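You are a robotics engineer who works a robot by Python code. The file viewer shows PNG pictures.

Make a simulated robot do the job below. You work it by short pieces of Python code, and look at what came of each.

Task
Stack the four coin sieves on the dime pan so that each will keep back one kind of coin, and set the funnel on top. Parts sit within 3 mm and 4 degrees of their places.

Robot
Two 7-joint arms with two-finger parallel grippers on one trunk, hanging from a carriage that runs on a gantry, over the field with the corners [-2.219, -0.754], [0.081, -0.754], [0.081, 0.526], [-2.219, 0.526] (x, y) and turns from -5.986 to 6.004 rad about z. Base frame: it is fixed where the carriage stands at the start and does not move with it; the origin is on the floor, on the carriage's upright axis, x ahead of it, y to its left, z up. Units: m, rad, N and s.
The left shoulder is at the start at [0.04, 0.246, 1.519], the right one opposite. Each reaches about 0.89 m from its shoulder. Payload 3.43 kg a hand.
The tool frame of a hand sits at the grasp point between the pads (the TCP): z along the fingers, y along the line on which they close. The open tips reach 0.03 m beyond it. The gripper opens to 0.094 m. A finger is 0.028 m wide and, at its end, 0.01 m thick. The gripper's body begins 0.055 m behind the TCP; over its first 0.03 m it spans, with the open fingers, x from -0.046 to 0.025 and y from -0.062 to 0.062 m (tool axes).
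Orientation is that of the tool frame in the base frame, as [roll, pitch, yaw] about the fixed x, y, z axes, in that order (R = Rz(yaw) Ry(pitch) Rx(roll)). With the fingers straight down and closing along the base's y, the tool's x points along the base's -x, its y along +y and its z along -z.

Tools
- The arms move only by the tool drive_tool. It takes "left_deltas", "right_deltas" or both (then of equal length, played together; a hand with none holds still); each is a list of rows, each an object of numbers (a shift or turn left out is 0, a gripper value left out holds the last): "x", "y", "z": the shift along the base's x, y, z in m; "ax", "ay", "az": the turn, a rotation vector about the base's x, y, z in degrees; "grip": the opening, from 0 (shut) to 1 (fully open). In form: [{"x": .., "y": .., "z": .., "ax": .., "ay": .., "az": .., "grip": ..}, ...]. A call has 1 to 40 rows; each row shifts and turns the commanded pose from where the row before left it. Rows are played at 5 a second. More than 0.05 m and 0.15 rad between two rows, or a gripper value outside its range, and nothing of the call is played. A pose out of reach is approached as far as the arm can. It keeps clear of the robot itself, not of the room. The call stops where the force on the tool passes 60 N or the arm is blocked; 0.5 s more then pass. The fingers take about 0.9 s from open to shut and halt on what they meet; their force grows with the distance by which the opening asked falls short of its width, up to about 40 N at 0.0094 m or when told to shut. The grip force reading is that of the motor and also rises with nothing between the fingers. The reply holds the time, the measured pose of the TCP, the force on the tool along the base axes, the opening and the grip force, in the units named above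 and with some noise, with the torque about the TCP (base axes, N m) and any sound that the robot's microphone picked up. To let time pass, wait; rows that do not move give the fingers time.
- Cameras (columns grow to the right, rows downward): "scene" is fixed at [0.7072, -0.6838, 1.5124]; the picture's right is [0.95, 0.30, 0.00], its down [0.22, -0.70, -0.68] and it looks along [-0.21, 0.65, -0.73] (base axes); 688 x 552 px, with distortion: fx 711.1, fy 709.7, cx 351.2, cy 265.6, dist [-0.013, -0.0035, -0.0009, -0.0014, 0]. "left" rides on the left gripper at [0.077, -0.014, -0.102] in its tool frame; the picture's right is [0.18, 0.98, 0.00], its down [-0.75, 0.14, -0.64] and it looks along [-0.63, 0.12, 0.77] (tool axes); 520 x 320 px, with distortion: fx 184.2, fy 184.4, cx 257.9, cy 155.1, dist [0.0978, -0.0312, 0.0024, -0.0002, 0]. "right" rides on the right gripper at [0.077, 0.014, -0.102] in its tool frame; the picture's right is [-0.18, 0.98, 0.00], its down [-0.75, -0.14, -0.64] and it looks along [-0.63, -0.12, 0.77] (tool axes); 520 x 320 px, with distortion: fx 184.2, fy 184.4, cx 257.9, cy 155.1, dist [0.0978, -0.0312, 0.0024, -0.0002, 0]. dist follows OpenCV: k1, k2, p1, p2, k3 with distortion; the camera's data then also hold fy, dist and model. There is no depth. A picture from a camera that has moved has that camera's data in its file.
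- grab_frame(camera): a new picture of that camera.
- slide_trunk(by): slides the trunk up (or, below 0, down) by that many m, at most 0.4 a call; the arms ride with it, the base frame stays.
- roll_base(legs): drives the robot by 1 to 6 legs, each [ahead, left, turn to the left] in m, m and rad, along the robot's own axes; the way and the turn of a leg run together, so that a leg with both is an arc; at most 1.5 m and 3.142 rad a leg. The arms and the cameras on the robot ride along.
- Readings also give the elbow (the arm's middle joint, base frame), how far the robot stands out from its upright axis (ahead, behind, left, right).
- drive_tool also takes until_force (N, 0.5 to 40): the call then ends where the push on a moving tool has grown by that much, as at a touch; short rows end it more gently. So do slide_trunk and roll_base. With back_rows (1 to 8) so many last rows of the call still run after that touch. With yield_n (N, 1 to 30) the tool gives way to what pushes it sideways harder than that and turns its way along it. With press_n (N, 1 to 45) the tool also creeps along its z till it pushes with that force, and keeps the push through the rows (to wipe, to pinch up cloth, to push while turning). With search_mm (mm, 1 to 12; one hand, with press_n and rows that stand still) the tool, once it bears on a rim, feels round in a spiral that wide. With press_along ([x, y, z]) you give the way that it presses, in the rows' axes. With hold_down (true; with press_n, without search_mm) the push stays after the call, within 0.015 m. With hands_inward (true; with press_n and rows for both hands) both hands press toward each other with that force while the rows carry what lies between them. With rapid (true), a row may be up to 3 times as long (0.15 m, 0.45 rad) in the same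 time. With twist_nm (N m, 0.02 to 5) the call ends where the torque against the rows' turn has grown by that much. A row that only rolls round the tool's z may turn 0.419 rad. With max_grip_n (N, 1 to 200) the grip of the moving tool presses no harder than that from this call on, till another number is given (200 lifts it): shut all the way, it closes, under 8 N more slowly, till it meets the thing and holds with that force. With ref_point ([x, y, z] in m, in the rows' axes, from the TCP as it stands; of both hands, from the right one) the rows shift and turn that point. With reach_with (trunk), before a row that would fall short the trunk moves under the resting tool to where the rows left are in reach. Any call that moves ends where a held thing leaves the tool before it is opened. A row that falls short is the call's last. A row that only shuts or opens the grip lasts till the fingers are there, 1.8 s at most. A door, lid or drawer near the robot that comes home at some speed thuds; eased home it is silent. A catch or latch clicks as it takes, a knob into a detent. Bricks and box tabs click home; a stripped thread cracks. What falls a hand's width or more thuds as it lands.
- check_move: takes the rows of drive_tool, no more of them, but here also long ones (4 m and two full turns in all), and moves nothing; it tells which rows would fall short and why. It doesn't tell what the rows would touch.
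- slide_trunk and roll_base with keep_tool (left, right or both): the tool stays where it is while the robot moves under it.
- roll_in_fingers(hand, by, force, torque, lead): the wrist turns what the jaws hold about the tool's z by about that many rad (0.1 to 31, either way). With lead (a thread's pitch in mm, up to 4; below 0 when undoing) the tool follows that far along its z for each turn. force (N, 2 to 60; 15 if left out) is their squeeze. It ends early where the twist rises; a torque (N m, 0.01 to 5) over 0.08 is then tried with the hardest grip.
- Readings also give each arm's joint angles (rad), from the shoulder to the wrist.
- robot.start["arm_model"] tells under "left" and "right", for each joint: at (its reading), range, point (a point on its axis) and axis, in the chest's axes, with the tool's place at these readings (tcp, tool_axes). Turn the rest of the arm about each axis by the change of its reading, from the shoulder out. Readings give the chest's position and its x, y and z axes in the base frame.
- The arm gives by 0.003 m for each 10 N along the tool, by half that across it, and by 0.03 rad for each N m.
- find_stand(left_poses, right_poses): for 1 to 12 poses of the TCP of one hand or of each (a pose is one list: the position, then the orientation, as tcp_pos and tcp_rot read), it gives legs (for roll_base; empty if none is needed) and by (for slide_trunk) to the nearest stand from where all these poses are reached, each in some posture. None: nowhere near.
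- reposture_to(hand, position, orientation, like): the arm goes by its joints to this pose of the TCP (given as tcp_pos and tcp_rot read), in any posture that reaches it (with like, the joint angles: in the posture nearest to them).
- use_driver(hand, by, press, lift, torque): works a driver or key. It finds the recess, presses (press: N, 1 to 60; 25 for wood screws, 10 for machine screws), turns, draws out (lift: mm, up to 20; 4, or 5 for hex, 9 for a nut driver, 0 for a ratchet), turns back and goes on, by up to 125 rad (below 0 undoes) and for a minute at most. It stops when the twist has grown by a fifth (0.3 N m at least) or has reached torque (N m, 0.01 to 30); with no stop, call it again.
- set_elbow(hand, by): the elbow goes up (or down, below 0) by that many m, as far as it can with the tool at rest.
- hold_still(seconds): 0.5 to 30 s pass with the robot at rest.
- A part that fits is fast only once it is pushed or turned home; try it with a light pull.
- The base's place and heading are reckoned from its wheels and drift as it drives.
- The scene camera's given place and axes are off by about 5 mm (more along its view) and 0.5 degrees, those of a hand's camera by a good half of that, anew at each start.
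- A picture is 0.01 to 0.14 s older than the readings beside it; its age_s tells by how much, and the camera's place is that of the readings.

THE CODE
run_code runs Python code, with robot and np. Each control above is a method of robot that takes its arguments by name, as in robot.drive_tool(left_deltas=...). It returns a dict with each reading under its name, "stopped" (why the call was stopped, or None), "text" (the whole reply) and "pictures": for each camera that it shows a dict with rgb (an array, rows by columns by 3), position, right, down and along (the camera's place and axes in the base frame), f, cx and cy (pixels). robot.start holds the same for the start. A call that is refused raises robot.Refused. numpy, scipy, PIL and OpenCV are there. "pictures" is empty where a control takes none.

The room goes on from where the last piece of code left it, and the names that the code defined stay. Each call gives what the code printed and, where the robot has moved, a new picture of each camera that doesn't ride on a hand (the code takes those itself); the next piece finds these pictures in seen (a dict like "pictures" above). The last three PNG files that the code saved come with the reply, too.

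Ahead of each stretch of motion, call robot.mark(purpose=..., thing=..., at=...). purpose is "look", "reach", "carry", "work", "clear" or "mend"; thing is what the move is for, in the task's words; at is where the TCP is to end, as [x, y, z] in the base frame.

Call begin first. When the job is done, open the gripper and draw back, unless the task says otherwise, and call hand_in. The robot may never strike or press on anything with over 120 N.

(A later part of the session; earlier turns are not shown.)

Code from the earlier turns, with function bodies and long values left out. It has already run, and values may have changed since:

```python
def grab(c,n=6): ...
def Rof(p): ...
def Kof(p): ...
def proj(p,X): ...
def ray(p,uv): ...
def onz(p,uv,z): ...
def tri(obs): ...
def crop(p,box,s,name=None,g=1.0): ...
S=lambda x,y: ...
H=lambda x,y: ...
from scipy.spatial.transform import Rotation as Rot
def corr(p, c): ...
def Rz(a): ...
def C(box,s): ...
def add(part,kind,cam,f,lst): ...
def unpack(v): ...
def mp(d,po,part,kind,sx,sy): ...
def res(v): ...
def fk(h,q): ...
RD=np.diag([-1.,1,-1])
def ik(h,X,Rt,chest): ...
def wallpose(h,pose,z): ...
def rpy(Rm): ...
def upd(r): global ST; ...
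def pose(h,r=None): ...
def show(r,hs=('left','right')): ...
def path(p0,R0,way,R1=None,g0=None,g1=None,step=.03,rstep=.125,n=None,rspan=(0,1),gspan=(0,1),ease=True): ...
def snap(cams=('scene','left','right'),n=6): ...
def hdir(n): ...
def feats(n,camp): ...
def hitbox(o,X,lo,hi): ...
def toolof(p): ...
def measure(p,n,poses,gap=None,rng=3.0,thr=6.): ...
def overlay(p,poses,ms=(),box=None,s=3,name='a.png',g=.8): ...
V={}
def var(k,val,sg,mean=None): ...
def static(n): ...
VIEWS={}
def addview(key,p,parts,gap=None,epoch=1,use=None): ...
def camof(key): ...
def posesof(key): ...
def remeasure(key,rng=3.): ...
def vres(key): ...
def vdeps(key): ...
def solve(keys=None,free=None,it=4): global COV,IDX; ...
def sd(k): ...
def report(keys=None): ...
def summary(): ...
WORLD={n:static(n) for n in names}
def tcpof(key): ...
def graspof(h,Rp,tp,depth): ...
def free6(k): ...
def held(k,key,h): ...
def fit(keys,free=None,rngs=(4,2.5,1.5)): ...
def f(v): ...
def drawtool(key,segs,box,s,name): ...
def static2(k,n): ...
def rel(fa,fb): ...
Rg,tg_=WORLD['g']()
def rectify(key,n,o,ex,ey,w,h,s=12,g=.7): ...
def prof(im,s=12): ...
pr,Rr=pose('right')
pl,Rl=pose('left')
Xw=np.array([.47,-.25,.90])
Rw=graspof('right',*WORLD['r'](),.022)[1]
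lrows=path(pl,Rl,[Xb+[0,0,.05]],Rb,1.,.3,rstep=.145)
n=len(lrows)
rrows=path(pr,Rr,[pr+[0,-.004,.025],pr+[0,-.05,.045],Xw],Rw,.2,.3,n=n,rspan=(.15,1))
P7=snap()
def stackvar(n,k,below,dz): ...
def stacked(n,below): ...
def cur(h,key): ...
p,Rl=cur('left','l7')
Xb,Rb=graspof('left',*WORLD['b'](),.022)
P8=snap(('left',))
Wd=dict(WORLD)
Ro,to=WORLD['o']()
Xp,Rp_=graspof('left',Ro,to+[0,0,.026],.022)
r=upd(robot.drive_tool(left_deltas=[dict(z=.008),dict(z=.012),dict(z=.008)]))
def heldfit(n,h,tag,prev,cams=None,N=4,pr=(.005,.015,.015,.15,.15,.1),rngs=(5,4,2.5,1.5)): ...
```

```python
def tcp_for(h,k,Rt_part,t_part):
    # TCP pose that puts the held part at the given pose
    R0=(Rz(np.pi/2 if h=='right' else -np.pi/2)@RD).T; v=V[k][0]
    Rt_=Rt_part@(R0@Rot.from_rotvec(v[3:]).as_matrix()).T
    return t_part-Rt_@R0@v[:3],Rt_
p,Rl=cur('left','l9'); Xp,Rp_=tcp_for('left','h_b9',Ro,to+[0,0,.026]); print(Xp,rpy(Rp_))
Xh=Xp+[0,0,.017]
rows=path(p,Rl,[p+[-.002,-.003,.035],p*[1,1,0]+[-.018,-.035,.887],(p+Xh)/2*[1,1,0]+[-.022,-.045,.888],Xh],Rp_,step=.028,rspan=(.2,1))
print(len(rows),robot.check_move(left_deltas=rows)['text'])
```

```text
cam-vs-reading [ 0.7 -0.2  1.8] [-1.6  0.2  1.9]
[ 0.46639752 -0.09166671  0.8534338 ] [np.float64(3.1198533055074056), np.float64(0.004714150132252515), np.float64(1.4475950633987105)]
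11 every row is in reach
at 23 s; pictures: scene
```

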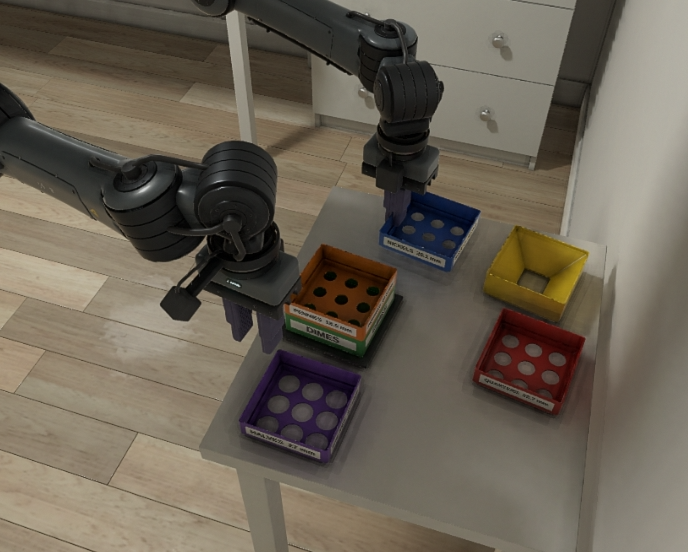

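```python
r=upd(robot.drive_tool(left_deltas=rows)); show(r)
P10,fb=heldfit('b','left','10','h_b9',('left','scene'),6)
print(rel(fb,WORLD['o']))
overlay(camof('l10'),posesof('l10'),VIEWS['l10']['ms'],(180,0,520,220),5,'a.png')
overlay(camof('s10'),posesof('s10'),VIEWS['s10']['ms'],(260,200,420,380),8,'b.png')
```

```text
t 28.0 stopped None chest [0.0794, 0.0005, 1.3687]
  left [0.4668, -0.0927, 0.8683] [3.12, 0.008, 1.446] F [-0.2, -0.5, 0.3] T [-0.01, 0.03, 0.02] gap 0.0007 35.1 q [1.129, -0.11, -1.768, 1.206, -1.258, -0.375, 1.178]
  right [0.4693, -0.2498, 0.9009] [-3.139, 0.004, -1.73] F [-0.4, -0.6, -0.1] T [0.03, 0.0, -0.04] gap 0.0278 0.0 q [-0.058, -0.195, 0.272, 1.911, -0.637, -1.855, -1.082]
l10 170 med|r| 0.26 px {'b': 88, 'r': 82} [ 1.9  0.5 -0.8 -1.2 -0.4  1.5]
s10 570 med|r| 0.13 px {'g': 20, 'o': 53, 'b': 125, 'r': 170, 'p': 117, 'y': 85} 
h_b10 [53.6 -0.9 -9.   1.   8.1 -1. ]
(array([ 0.95, -1.74, 42.72]), array([-0.36, -0.92, -0.06]))
at 28 s; pictures: scene, a.png, b.png
```

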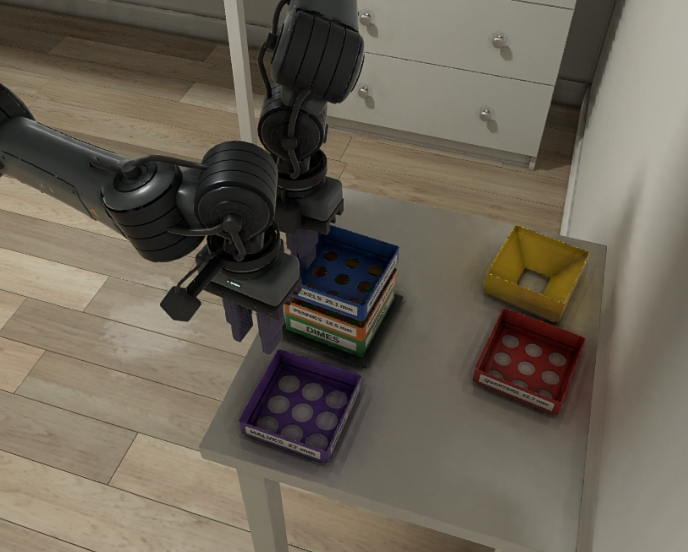

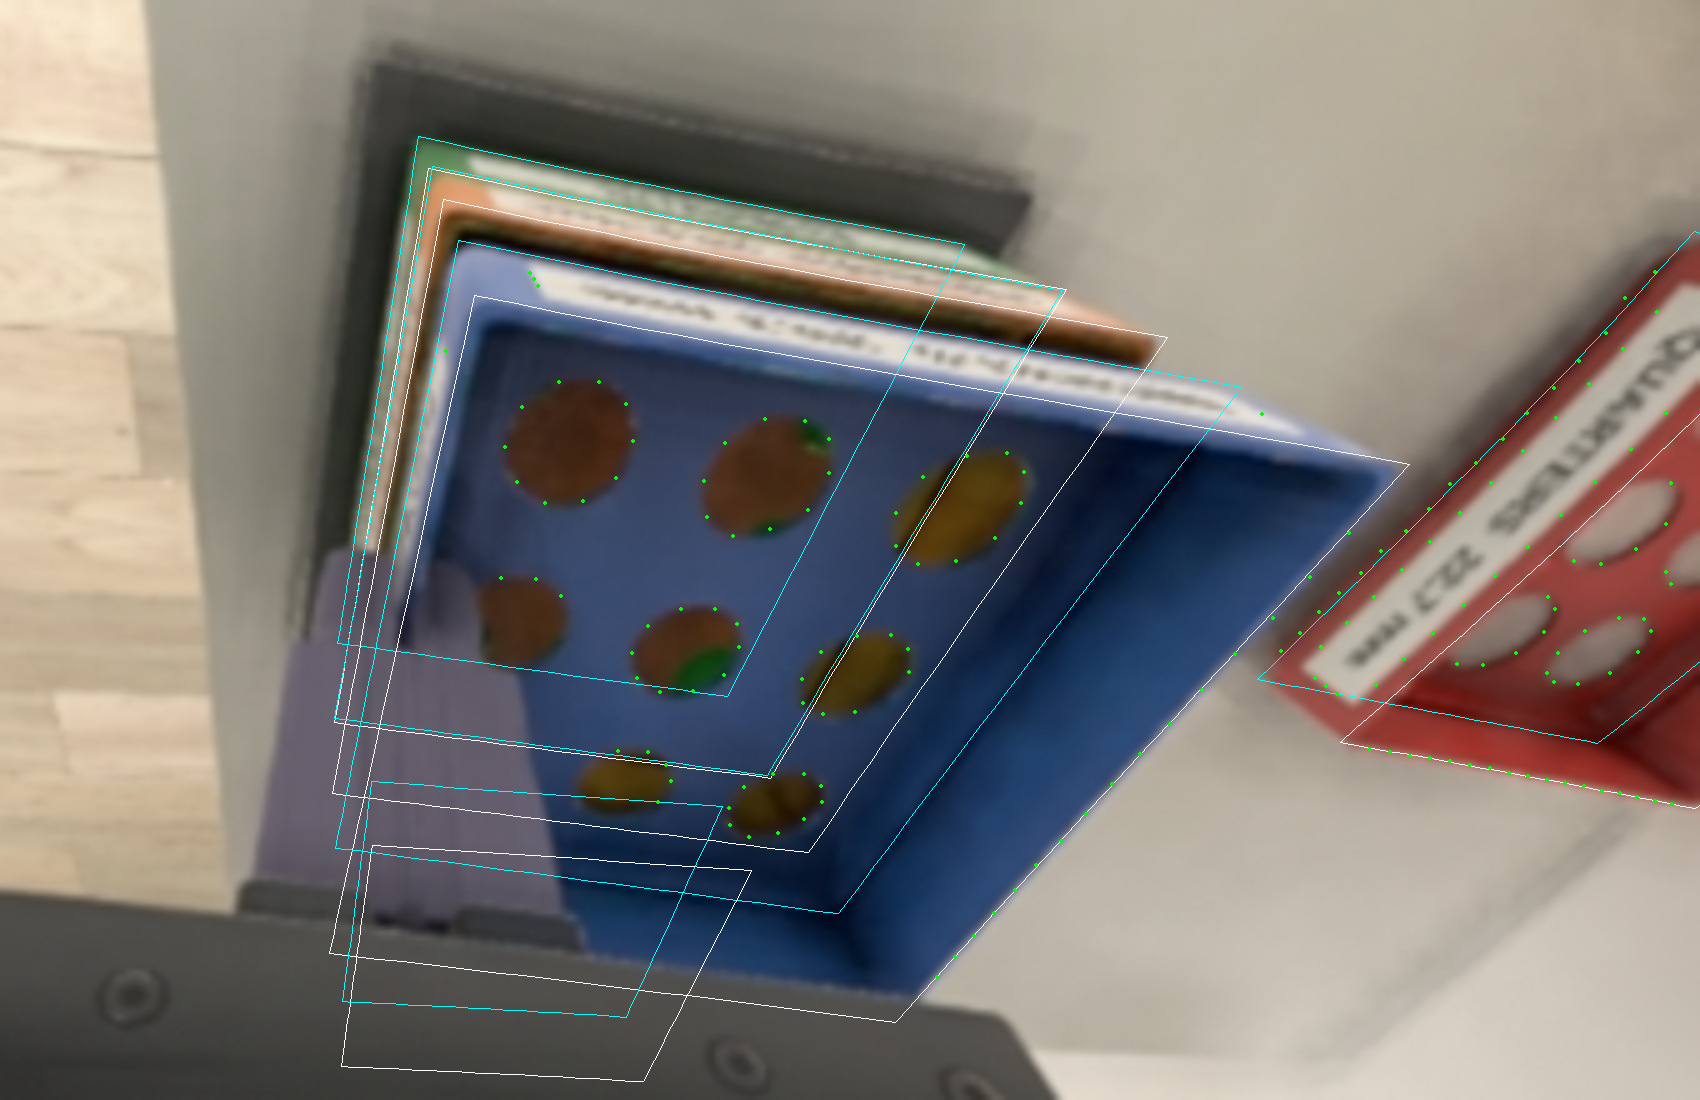

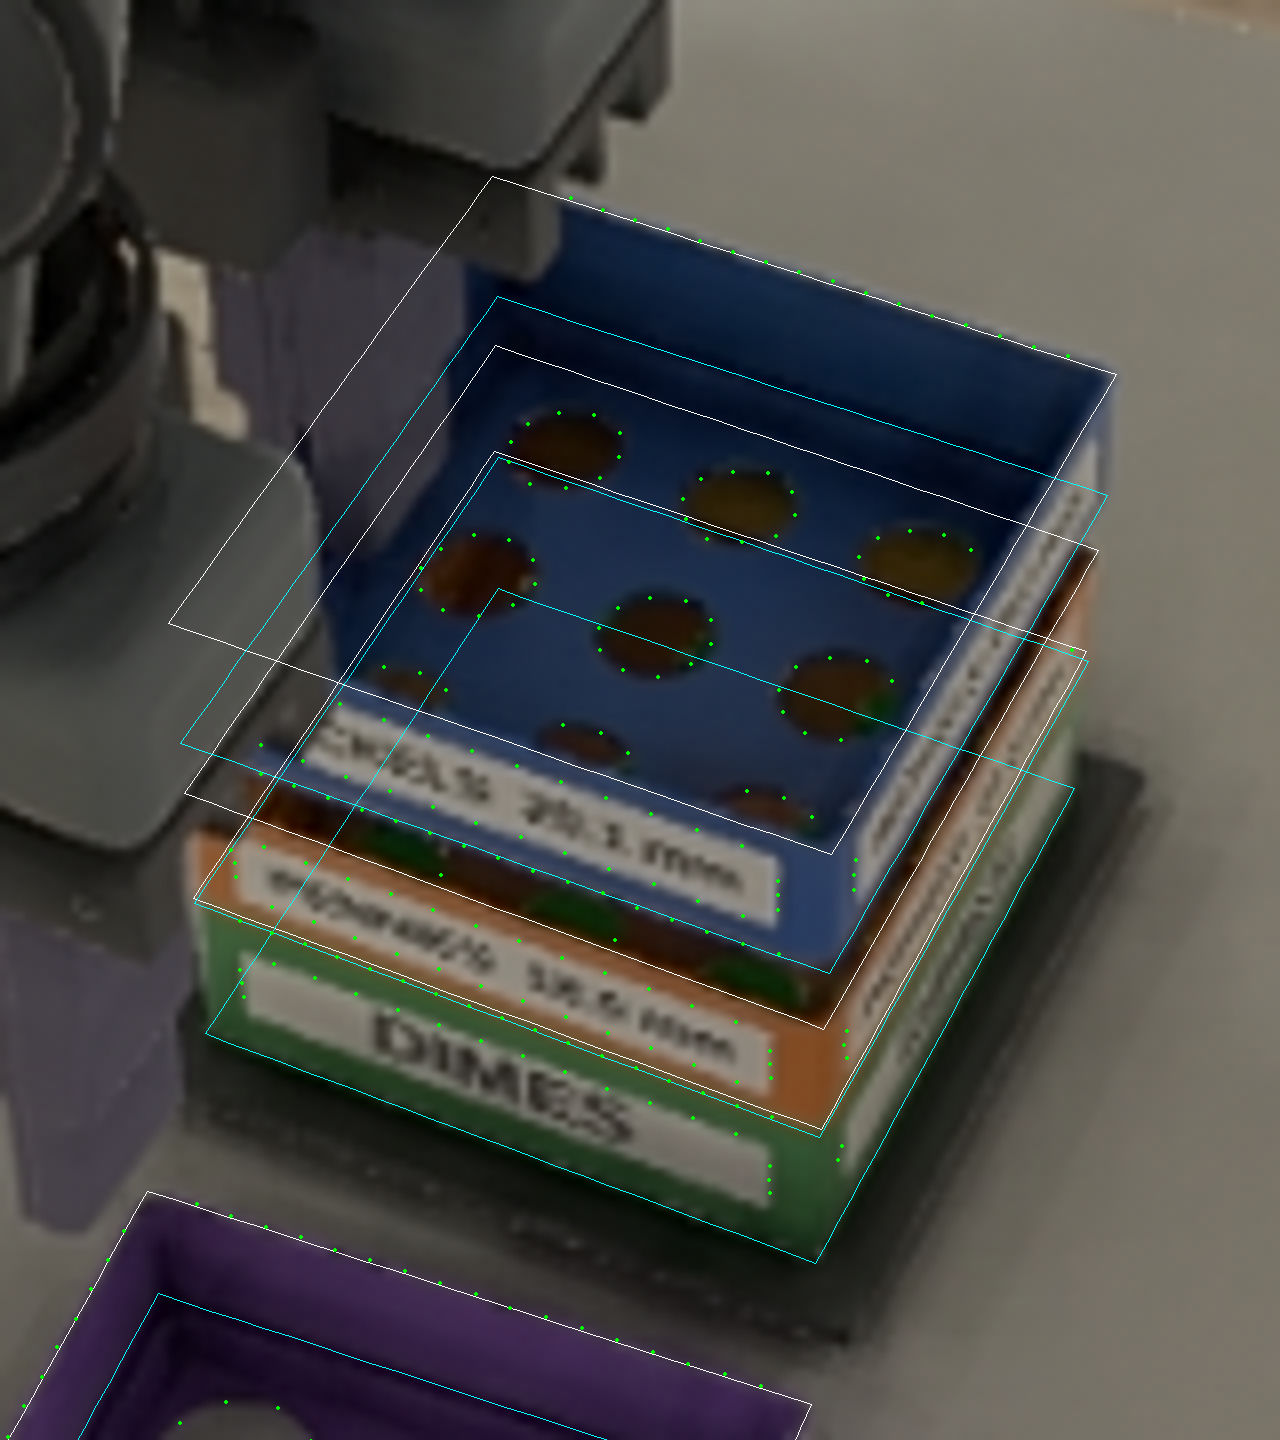

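```python
def seat(h,n,tag,below,dz=.026,over=.001,uf=4):
    pc,Rc=tcpof(h[0]+tag); Rb_,tb=WORLD[below]()
    Xp,Rp_=tcp_for(h,'h_%s%s'%(n,tag),Rb_,tb+[0,0,dz]); d=Xp-pc; print('shift',(d*1000).round(1),'turn',np.degrees(Rot.from_matrix(Rp_@Rc.T).as_rotvec()).round(2))
    robot.mark(purpose='carry',thing=THING[n],at=Xp.tolist())
    mid=Xp+[0,0,min(.011,-d[2]-.001)]
    rows=path(pc,Rc,[mid],Rp_,step=.004,n=max(2,int(np.ceil(np.linalg.norm(mid-pc)/.004))),ease=False)
    rem=mid[2]-Xp[2]+over; k=int(np.ceil(rem/.0025)); rows+=[dict(z=-rem/k)]*k
    r=upd(robot.drive_tool(**{h+'_deltas':rows},until_force=uf)); show(r,[h]); return Xp
THING=dict(o='pennies sieve',b='nickels sieve',r='quarters sieve',p='halves sieve',y='funnel')
Xp=seat('left','b','10','o')
P11,fb=heldfit('b','left','11','h_b10',('left','scene'),6)
print(rel(fb,WORLD['o']))
overlay(camof('l11'),posesof('l11'),VIEWS['l11']['ms'],(180,0,520,220),4,'a.png')
crop(P11['scene'],(260,200,420,380),7,'b.png',.7)
```

```text
shift [ -0.6   1.7 -15.8] turn [0.47 0.87 0.06]
t 29.7 stopped None chest [0.0794, 0.0004, 1.3688]
  left [0.4653, -0.0901, 0.8537] [3.132, 0.004, 1.447] F [-0.7, -0.6, 2.0] T [0.1, 0.01, -0.02] gap 0.0007 35.2 q [1.105, -0.12, -1.784, 1.159, -1.234, -0.368, 1.143]
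l11 149 med|r| 0.36 px {'b': 89, 'r': 60} [ 1.6  0.3 -0.3 -0.9 -0.4  1.4]
s11 568 med|r| 0.14 px {'g': 20, 'o': 49, 'b': 126, 'r': 170, 'p': 117, 'y': 86} 
h_b11 [54.  -1.2 -9.1 -1.7 11.8 -1. ]
(array([ 0.06,  1.51, 26.23]), array([-0.27, -0.01,  0.19]))
at 30 s; pictures: scene, a.png, b.png
```

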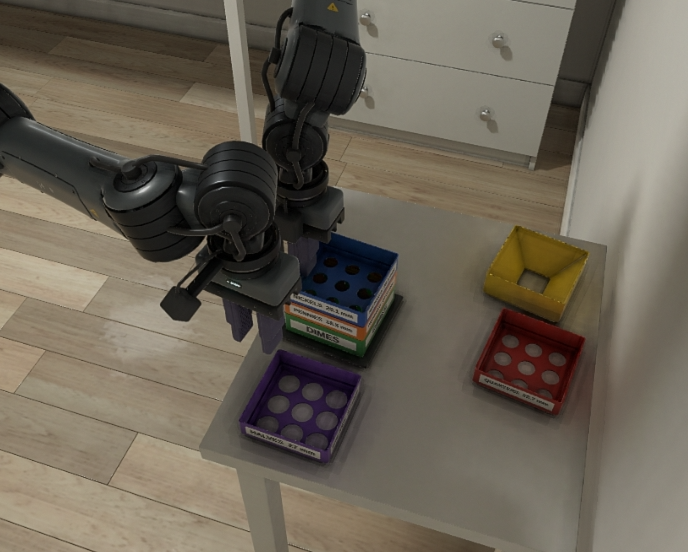

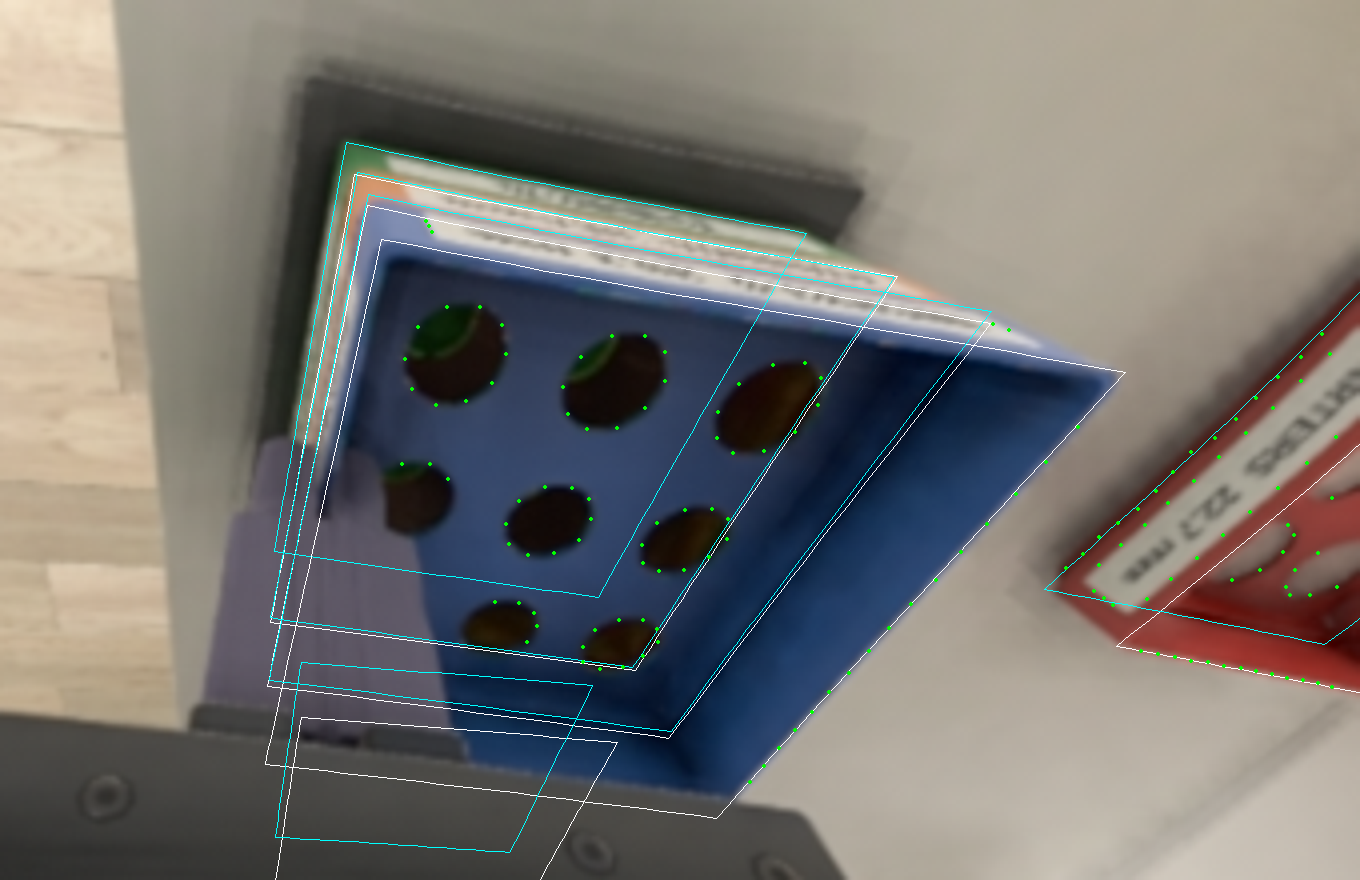

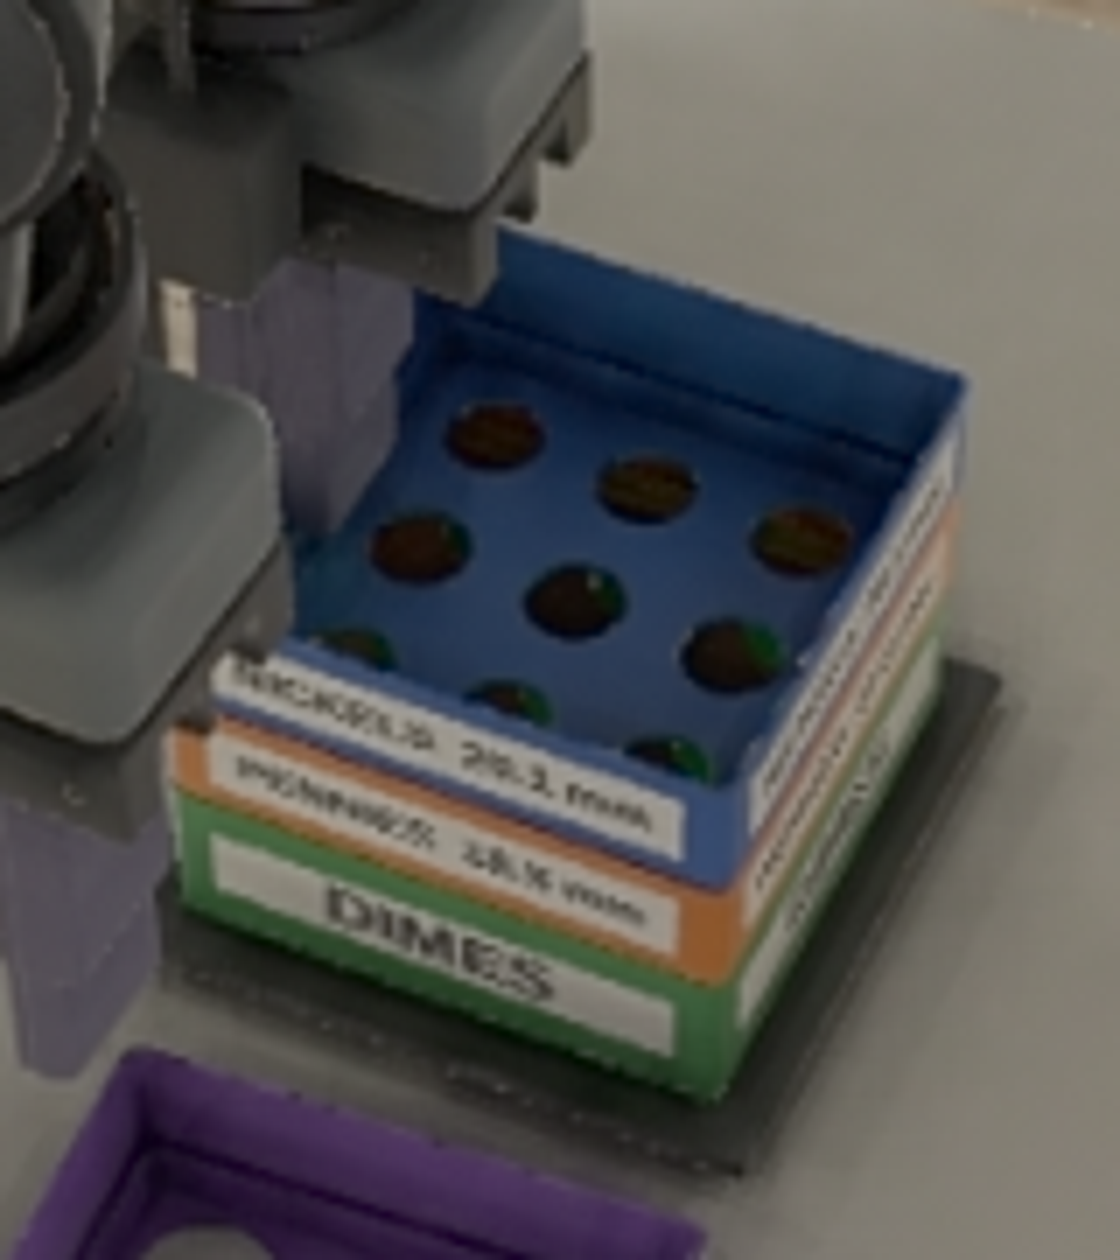

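```python
pl,Rl=pose('left')
d=Rg@np.array([0,-.0012,.0003])
r=upd(robot.drive_tool(left_deltas=[dict(x=float(d[0]),y=float(d[1]),z=float(d[2])),dict(grip=.2)])); show(r,['left'])
pl,Rl=pose('left'); pr,Rr=cur('right','r7')
Xr,RXr=graspof('right',*WORLD['r'](),.022); Xy,RXy=graspof('left',*WORLD['y'](),.006)
robot.mark(purpose='reach',thing='quarters sieve',at=Xr.tolist())
lrows=path(pl,Rl,[pl+[0,0,.032],pl+[.012,.04,.065],[.54,.05,.935],[.62,.11,.94]],RXy,.2,.3,step=.036,rspan=(.2,1)); n=len(lrows)
rrows=path(pr,Rr,[[.60,-.215,.92],Xr*[1,1,0]+[0,0,.925]],RXr,n=n)
print(n,max(np.linalg.norm([w['x'],w['y'],w['z']]) for w in rrows),robot.check_move(left_deltas=lrows,right_deltas=rrows)['text'])
L_=pl+np.cumsum([[w['x'],w['y'],w['z']] for w in lrows],0); R_=pr+np.cumsum([[w['x'],w['y'],w['z']] for w in rrows],0)
print(np.c_[L_,R_,np.linalg.norm(L_-R_,axis=1)].round(3))
```

```text
t 30.6 stopped None chest [0.0794, 0.0005, 1.3687]
  left [0.4657, -0.092, 0.8537] [3.132, 0.002, 1.447] F [1.0, -0.1, -0.8] T [-0.02, -0.01, -0.03] gap 0.0189 0.1 q [1.105, -0.124, -1.784, 1.155, -1.234, -0.368, 1.145]
  cam-vs-reading [ 1.9  0.7 -1.8] [-0.3  0.7  1.3]
12 0.030621576753462724 every row is in reach
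[[ 0.466 -0.092  0.87   0.487 -0.248  0.903  0.161]
 [ 0.466 -0.092  0.889  0.508 -0.245  0.907  0.16 ]
 [ 0.47  -0.075  0.907  0.532 -0.24   0.911  0.176]
 [ 0.479 -0.049  0.92   0.559 -0.231  0.916  0.199]
 [ 0.491 -0.022  0.926  0.587 -0.221  0.919  0.221]
 [ 0.508  0.007  0.93   0.613 -0.208  0.921  0.24 ]
 [ 0.527  0.035  0.933  0.638 -0.192  0.922  0.252]
 [ 0.547  0.057  0.936  0.661 -0.171  0.923  0.256]
 [ 0.568  0.076  0.938  0.681 -0.15   0.924  0.253]
 [ 0.588  0.091  0.939  0.698 -0.129  0.925  0.246]
 [ 0.606  0.102  0.94   0.71  -0.111  0.925  0.238]
 [ 0.62   0.11   0.94   0.719 -0.097  0.925  0.229]]
at 31 s; pictures: scene
```

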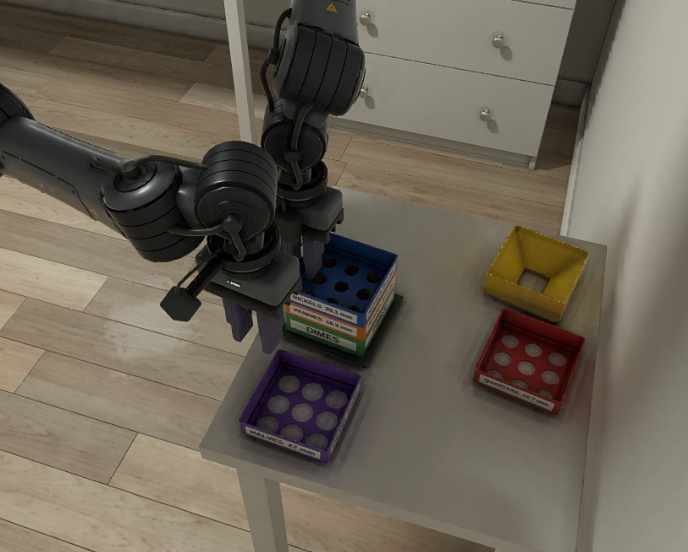

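```python
r=upd(robot.drive_tool(left_deltas=lrows,right_deltas=rrows)); show(r)
stacked('b','o')
P12=snap()
addview('r12',P12['right'],WORLD,r['right_finger_gap']); addview('l12',P12['left'],WORLD,r['left_finger_gap'])
fit(['r12','l12'],['n_r12','n_l12']); report(['r12','l12'])
if r['stopped'] is None and abs(r['right_tcp_pos'][2]-.925)<.005 and r['left_tcp_pos'][2]>.93:
    r=upd(robot.slide_trunk(by=-.08)); show(r)
    P13=snap()
    addview('r13',P13['right'],WORLD,r['right_finger_gap']); addview('l13',P13['left'],WORLD,r['left_finger_gap'])
    fit(['r13','l13'],['n_r13','n_l13']); report(['r13','l13'])
    overlay(camof('r13'),posesof('r13'),VIEWS['r13']['ms'],(0,0,520,240),3,'a.png')
    crop(P13['left'],(0,0,520,240),3,'b.png')
```

```text
t 33.6 stopped None chest [0.0785, -0.0001, 1.3687]
  left [0.6188, 0.1108, 0.9387] [-3.136, 0.001, 1.357] F [0.2, 0.7, -0.2] T [0.0, -0.02, -0.04] gap 0.028 0.2 q [1.449, 0.274, -1.925, 1.241, -1.169, 0.014, 0.777]
  right [0.7191, -0.0979, 0.9264] [3.137, -0.008, -1.727] F [-0.2, 0.8, 1.1] T [-0.05, -0.05, 0.01] gap 0.0278 0.0 q [0.782, -0.138, -0.154, 0.759, -0.361, -1.555, -0.845]
r12 253 med|r| 0.16 px {'g': 14, 'o': 30, 'b': 70, 'r': 113, 'y': 26} [-0.1  0.8  0.2  0.3 -0.9  1.6]
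l12 124 med|r| 0.16 px {'r': 38, 'y': 86} [-0.4  1.4  1.2 -1.3 -0.9  0.6]
t 35.1 stopped None chest [0.0794, -0.0002, 1.2889]
  left [0.6209, 0.1104, 0.8605] [-3.138, -0.001, 1.357] F [0.5, 0.3, -0.2] T [-0.01, 0.01, -0.03] gap 0.028 0.0 q [1.461, 0.272, -1.943, 1.248, -1.159, 0.026, 0.787]
  right [0.7201, -0.0969, 0.8464] [3.139, -0.008, -1.725] F [-0.2, -0.4, 0.1] T [0.01, -0.01, -0.04] gap 0.0278 0.0 q [0.782, -0.14, -0.152, 0.763, -0.36, -1.559, -0.848]
r13 177 med|r| 0.11 px {'g': 29, 'o': 30, 'b': 16, 'r': 96, 'y': 6} [ 0.8 -1.3 -0.7  0.4  0.7 -1.2]
l13 81 med|r| 0.12 px {'y': 81} [-0.4  1.3  0.4 -0.9 -0.2  0.9]
at 35 s; pictures: scene, a.png, b.png
```

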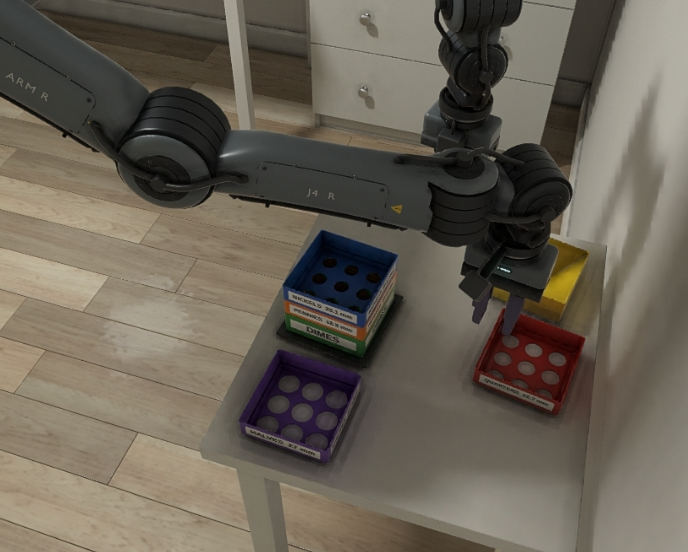

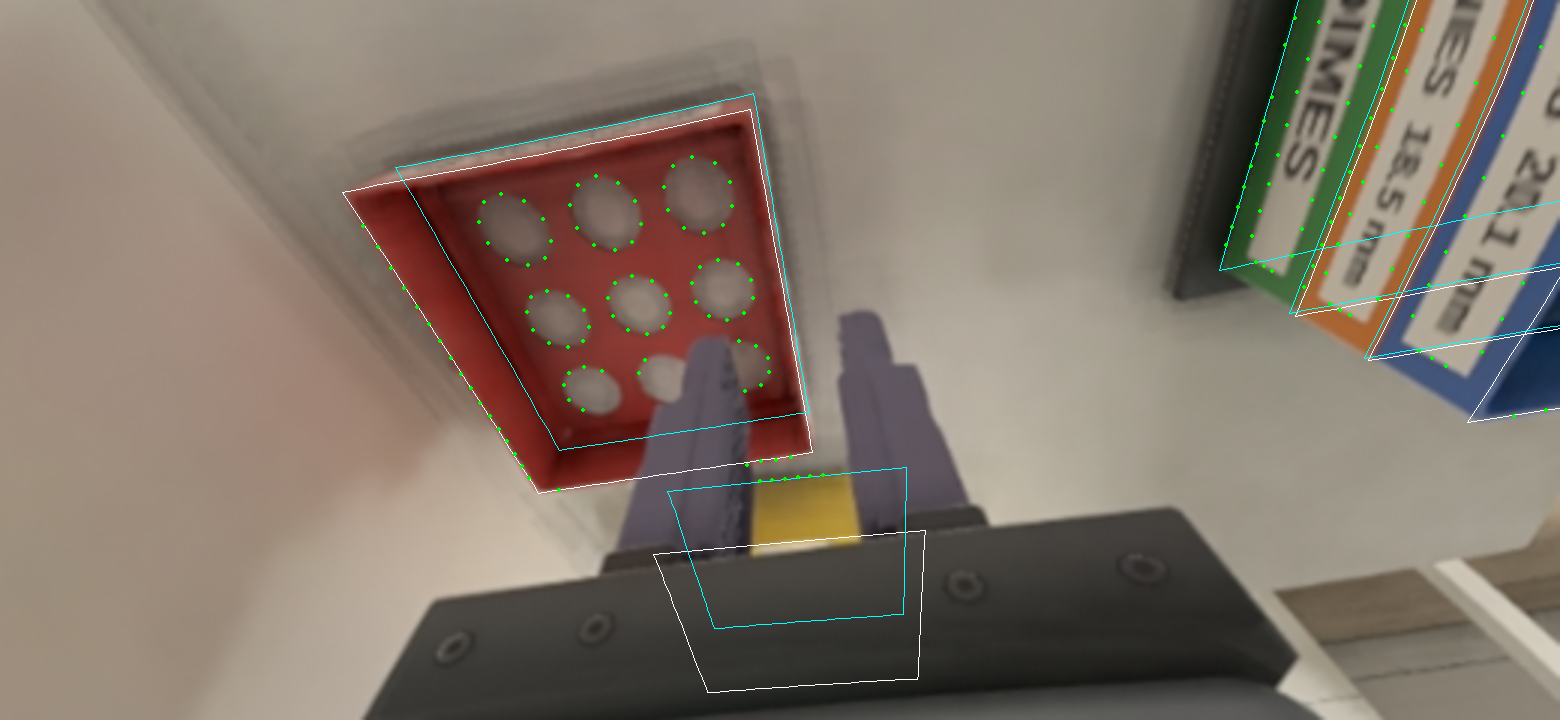

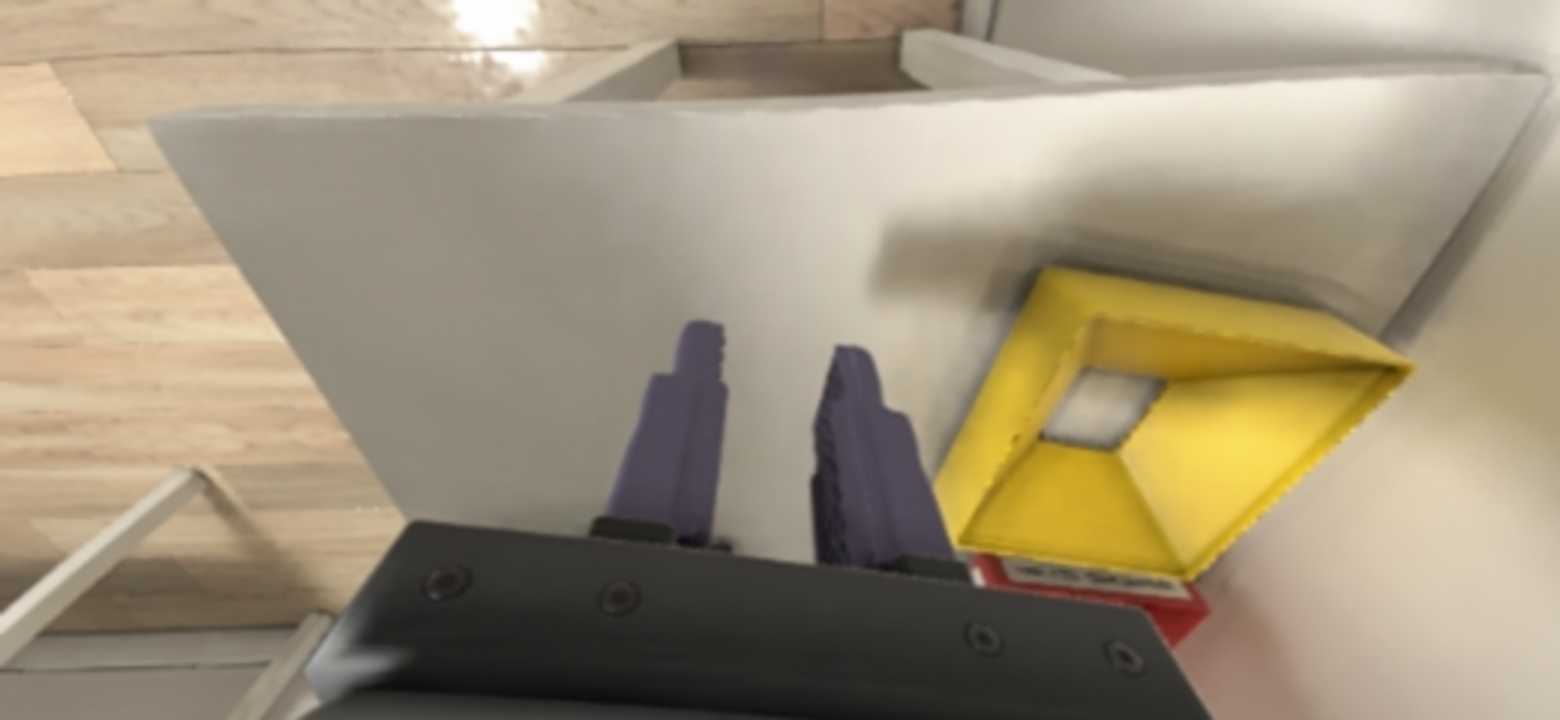

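```python
addview('s13',P13['scene'],WORLD,use=['g','o','b','p'])
for k in ['r4','r6','s4','s6','l9']: VIEWS.pop(k,None)
fit(list(VIEWS),None,(2.,1.5)); report(['s13','r12','r13','l12','l13']); summary(); print(V['k_o'][0]*1000,V['k_b'][0]*1000)
p,Rr=cur('right','r13'); Xr,RXr=graspof('right',*WORLD['r'](),.022); print(p,Xr)
rows=path(p,Rr,[Xr],RXr,.3,.14,step=.018)+[dict(grip=0.)]
ck=robot.check_move(right_deltas=rows)['text']; print(ck)
if 'every row' in ck:
    robot.mark(purpose='reach',thing='quarters sieve',at=Xr.tolist())
    r=upd(robot.drive_tool(right_deltas=rows,max_grip_n=15)); show(r,['right'])
    var('h_r0',[.0542,0,-.008,0,0,0],1)
    P14,fr=heldfit('r','right','14','h_r0',pr=(.0004,.003,.003,.02,.02,.02),rngs=(3,2,1.5))
    crop(P14['right'],(20,20,340,220),4,'a.png')
```

```text
s13 312 med|r| 0.15 px {'g': 20, 'o': 38, 'b': 138, 'p': 116} 
r12 253 med|r| 0.11 px {'g': 14, 'o': 30, 'b': 70, 'r': 113, 'y': 26} [-0.5  1.   0.1 -0.1 -1.1  1.5]
r13 188 med|r| 0.13 px {'g': 29, 'o': 30, 'b': 27, 'r': 96, 'y': 6} [ 0.5 -1.1 -0.6  0.   0.4 -1.2]
l12 124 med|r| 0.14 px {'r': 38, 'y': 86} [-0.7  0.6  0.9 -0.4 -0.9  0.1]
l13 81 med|r| 0.13 px {'y': 81} [-0.7  0.3  0.1 -0.1 -0.1  0.3]
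{'W': np.float64(110.9), 'Hw': np.float64(27.0), 'Hf': np.float64(31.8), 'tf': np.float64(0.6), 'pitch': np.float64(31.8), 'Ll': np.float64(47.3), 'Lt': np.float64(4.9), 'Lb': np.float64(21.7), 'Hg': np.float64(35.4), 'Lgt': np.float64(8.8), 'Lgb': np.float64(26.4), 'Hy': np.float64(38.7), 'Ty': np.float64(20.2), 'Hty': np.float64(40.3), 'zs': np.float64(784.6), 'zg': np.float64(794.2), 'zy': np.float64(796.6)}
sd z [1.19989756 1.20740103 1.20332656]
g [ 0.5192 -0.0985] -6.82 [0.3 0.4 2.1]
o [ 0.7154 -0.2717] -2.53 [0.4 0.5 2.1]
b [0.6014 0.0624] -10.33 [0.4 0.4 2.1]
r [ 0.7728 -0.1049] -9.09 [0.4 0.6 1.7]
p [ 0.5212 -0.2558] -3.18 [0.4 0.4 1.6]
y [0.7602 0.0444] -12.27 [0.4 0.6 2.2]
scene [1.9 1.7 5.9] [ 0.16  0.59 -0.48]
left [-0.  -0.6  0.2] [ 0.11 -0.01  0.21]
right [-2.6  1.7 -0.8] [-0.25 -0.11  0.1 ]
base0 [-0.70542391  0.20702338  0.01860269] bias [0.19434705 0.14960649 0.08862914]
[ 0.21404123  0.19584849 25.80232108 -3.74708029] [-0.05170278 -0.25960311 26.38441495  0.56876278]
  cam-vs-reading [-1.   0.2 -0.3] [ 2.2 -1.1 -3.4]
[ 0.71938387 -0.09678172  0.84618423] [ 0.71943461 -0.09634437  0.79255599]
every row is in reach
t 37.2 stopped None chest [0.0791, -0.0002, 1.2889]
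  right [0.719, -0.0965, 0.7921] [3.138, 0.001, -1.728] F [-1.2, -0.2, 0.7] T [-0.06, -0.02, -0.03] gap 0.0007 40.1 q [0.855, -0.14, -0.202, 0.483, -0.29, -1.34, -0.894]
r14 109 med|r| 0.13 px {'g': 16, 'o': 4, 'r': 89} [ 0.3 -0.7 -0.2  0.3  0.4 -0.3]
h_r14 [53.8  0.4 -6.5  0.5  1.8  1.3]
at 37 s; pictures: scene, a.png
```

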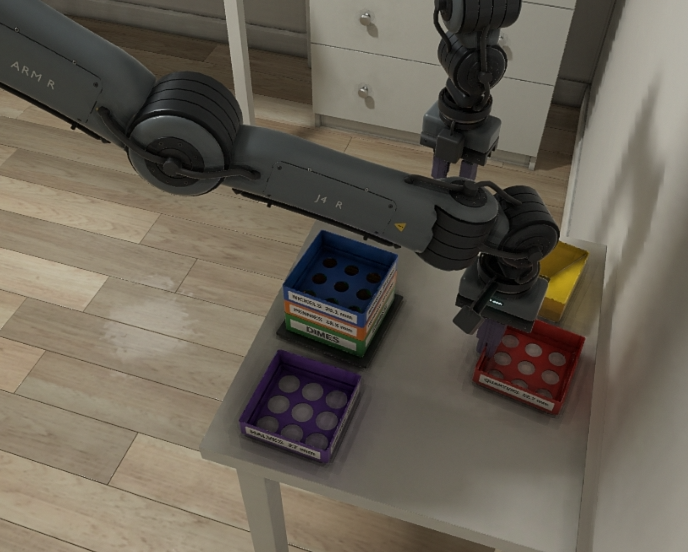

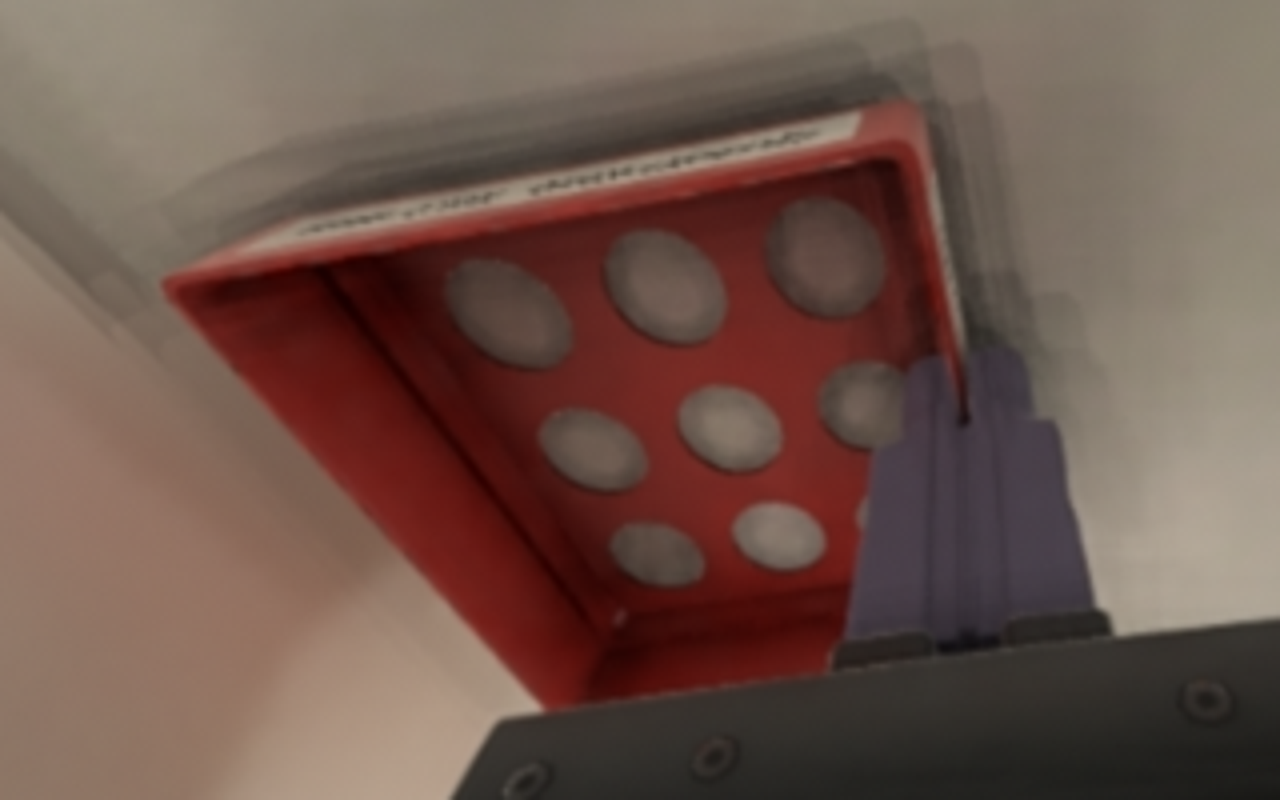

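```python
Rb_,tb=WORLD['b'](); Xp,Rp_=tcp_for('right','h_r14',Rb_,tb+[0,0,.026])
robot.mark(purpose='carry',thing='quarters sieve',at=Xp.tolist())
r=upd(robot.slide_trunk(by=.11)); show(r)
P15,fr=heldfit('r','right','15','h_r14')
dv=V['h_r15'][0]-V['h_r14'][0]
if abs(dv[2])<.003 and np.abs(dv[3:]).max()<.035:
    p,Rr=cur('right','r15'); Xp,Rp_=tcp_for('right','h_r14',Rb_,tb+[0,0,.026]); Xh=Xp+[0,0,.017]
    rows=path(p,Rr,[(p+Xh)/2*[1,1,0]+[0,0,.91],Xh],Rp_,step=.034)
    ck=robot.check_move(right_deltas=rows)['text']; print(len(rows),ck)
    if 'every row' in ck:
        r=upd(robot.drive_tool(right_deltas=rows)); show(r,['right'])
        P16,fr=heldfit('r','right','16','h_r15',('right','scene'),6)
        print(rel(fr,WORLD['b']))
        overlay(camof('r16'),posesof('r16'),VIEWS['r16']['ms'],(0,0,340,220),5,'a.png')
        overlay(camof('s16'),posesof('s16'),VIEWS['s16']['ms'],(260,190,420,380),7,'b.png')
else: overlay(camof('r15'),posesof('r15'),VIEWS['r15']['ms'],(0,0,340,220),5,'a.png')
```

```text
t 39.1 stopped None chest [0.0792, -0.0002, 1.3983]
  left [0.6187, 0.1095, 0.9691] [-3.136, -0.001, 1.357] F [0.7, -0.4, -0.1] T [-0.02, -0.02, 0.01] gap 0.028 0.1 q [1.463, 0.272, -1.943, 1.25, -1.159, 0.028, 0.789]
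  right [0.7189, -0.0966, 0.9] [3.136, 0.001, -1.728] F [-0.1, 0.4, -1.0] T [0.0, 0.01, -0.02] gap 0.0006 39.7 q [0.85, -0.141, -0.199, 0.496, -0.279, -1.347, -0.904]
r15 202 med|r| 0.21 px {'g': 27, 'o': 29, 'b': 61, 'r': 85} [ 0.6 -1.2 -0.9  1.2  0.3 -0.2]
h_r15 [53.2  0.  -6.2 -0.1 -0.5  5. ]
  cam-vs-reading [-0.5  0.3 -0. ] [-0.9 -0.4  1. ]
10 every row is in reach
t 41.6 stopped None chest [0.0795, -0.0002, 1.3984]
  right [0.4658, -0.0924, 0.8972] [-3.135, 0.004, -1.703] F [-0.7, -1.1, -1.0] T [-0.01, 0.04, -0.02] gap 0.0006 40.2 q [-0.052, -0.073, -0.25, 1.761, -0.504, -1.744, -0.693]
r16 102 med|r| 0.38 px {'r': 83, 'y': 19} [-0.3  0.6 -0.2 -0.5 -0.6 -0.2]
s16 441 med|r| 0.16 px {'g': 20, 'o': 39, 'b': 41, 'r': 138, 'p': 117, 'y': 86} 
h_r16 [53.9  0.7 -6.7 -0.4 -0.5 -2.2]
(array([ 0.84, -1.27, 43.45]), array([ 0.24, -0.46, -0.76]))
at 42 s; pictures: scene, a.png, b.png
```

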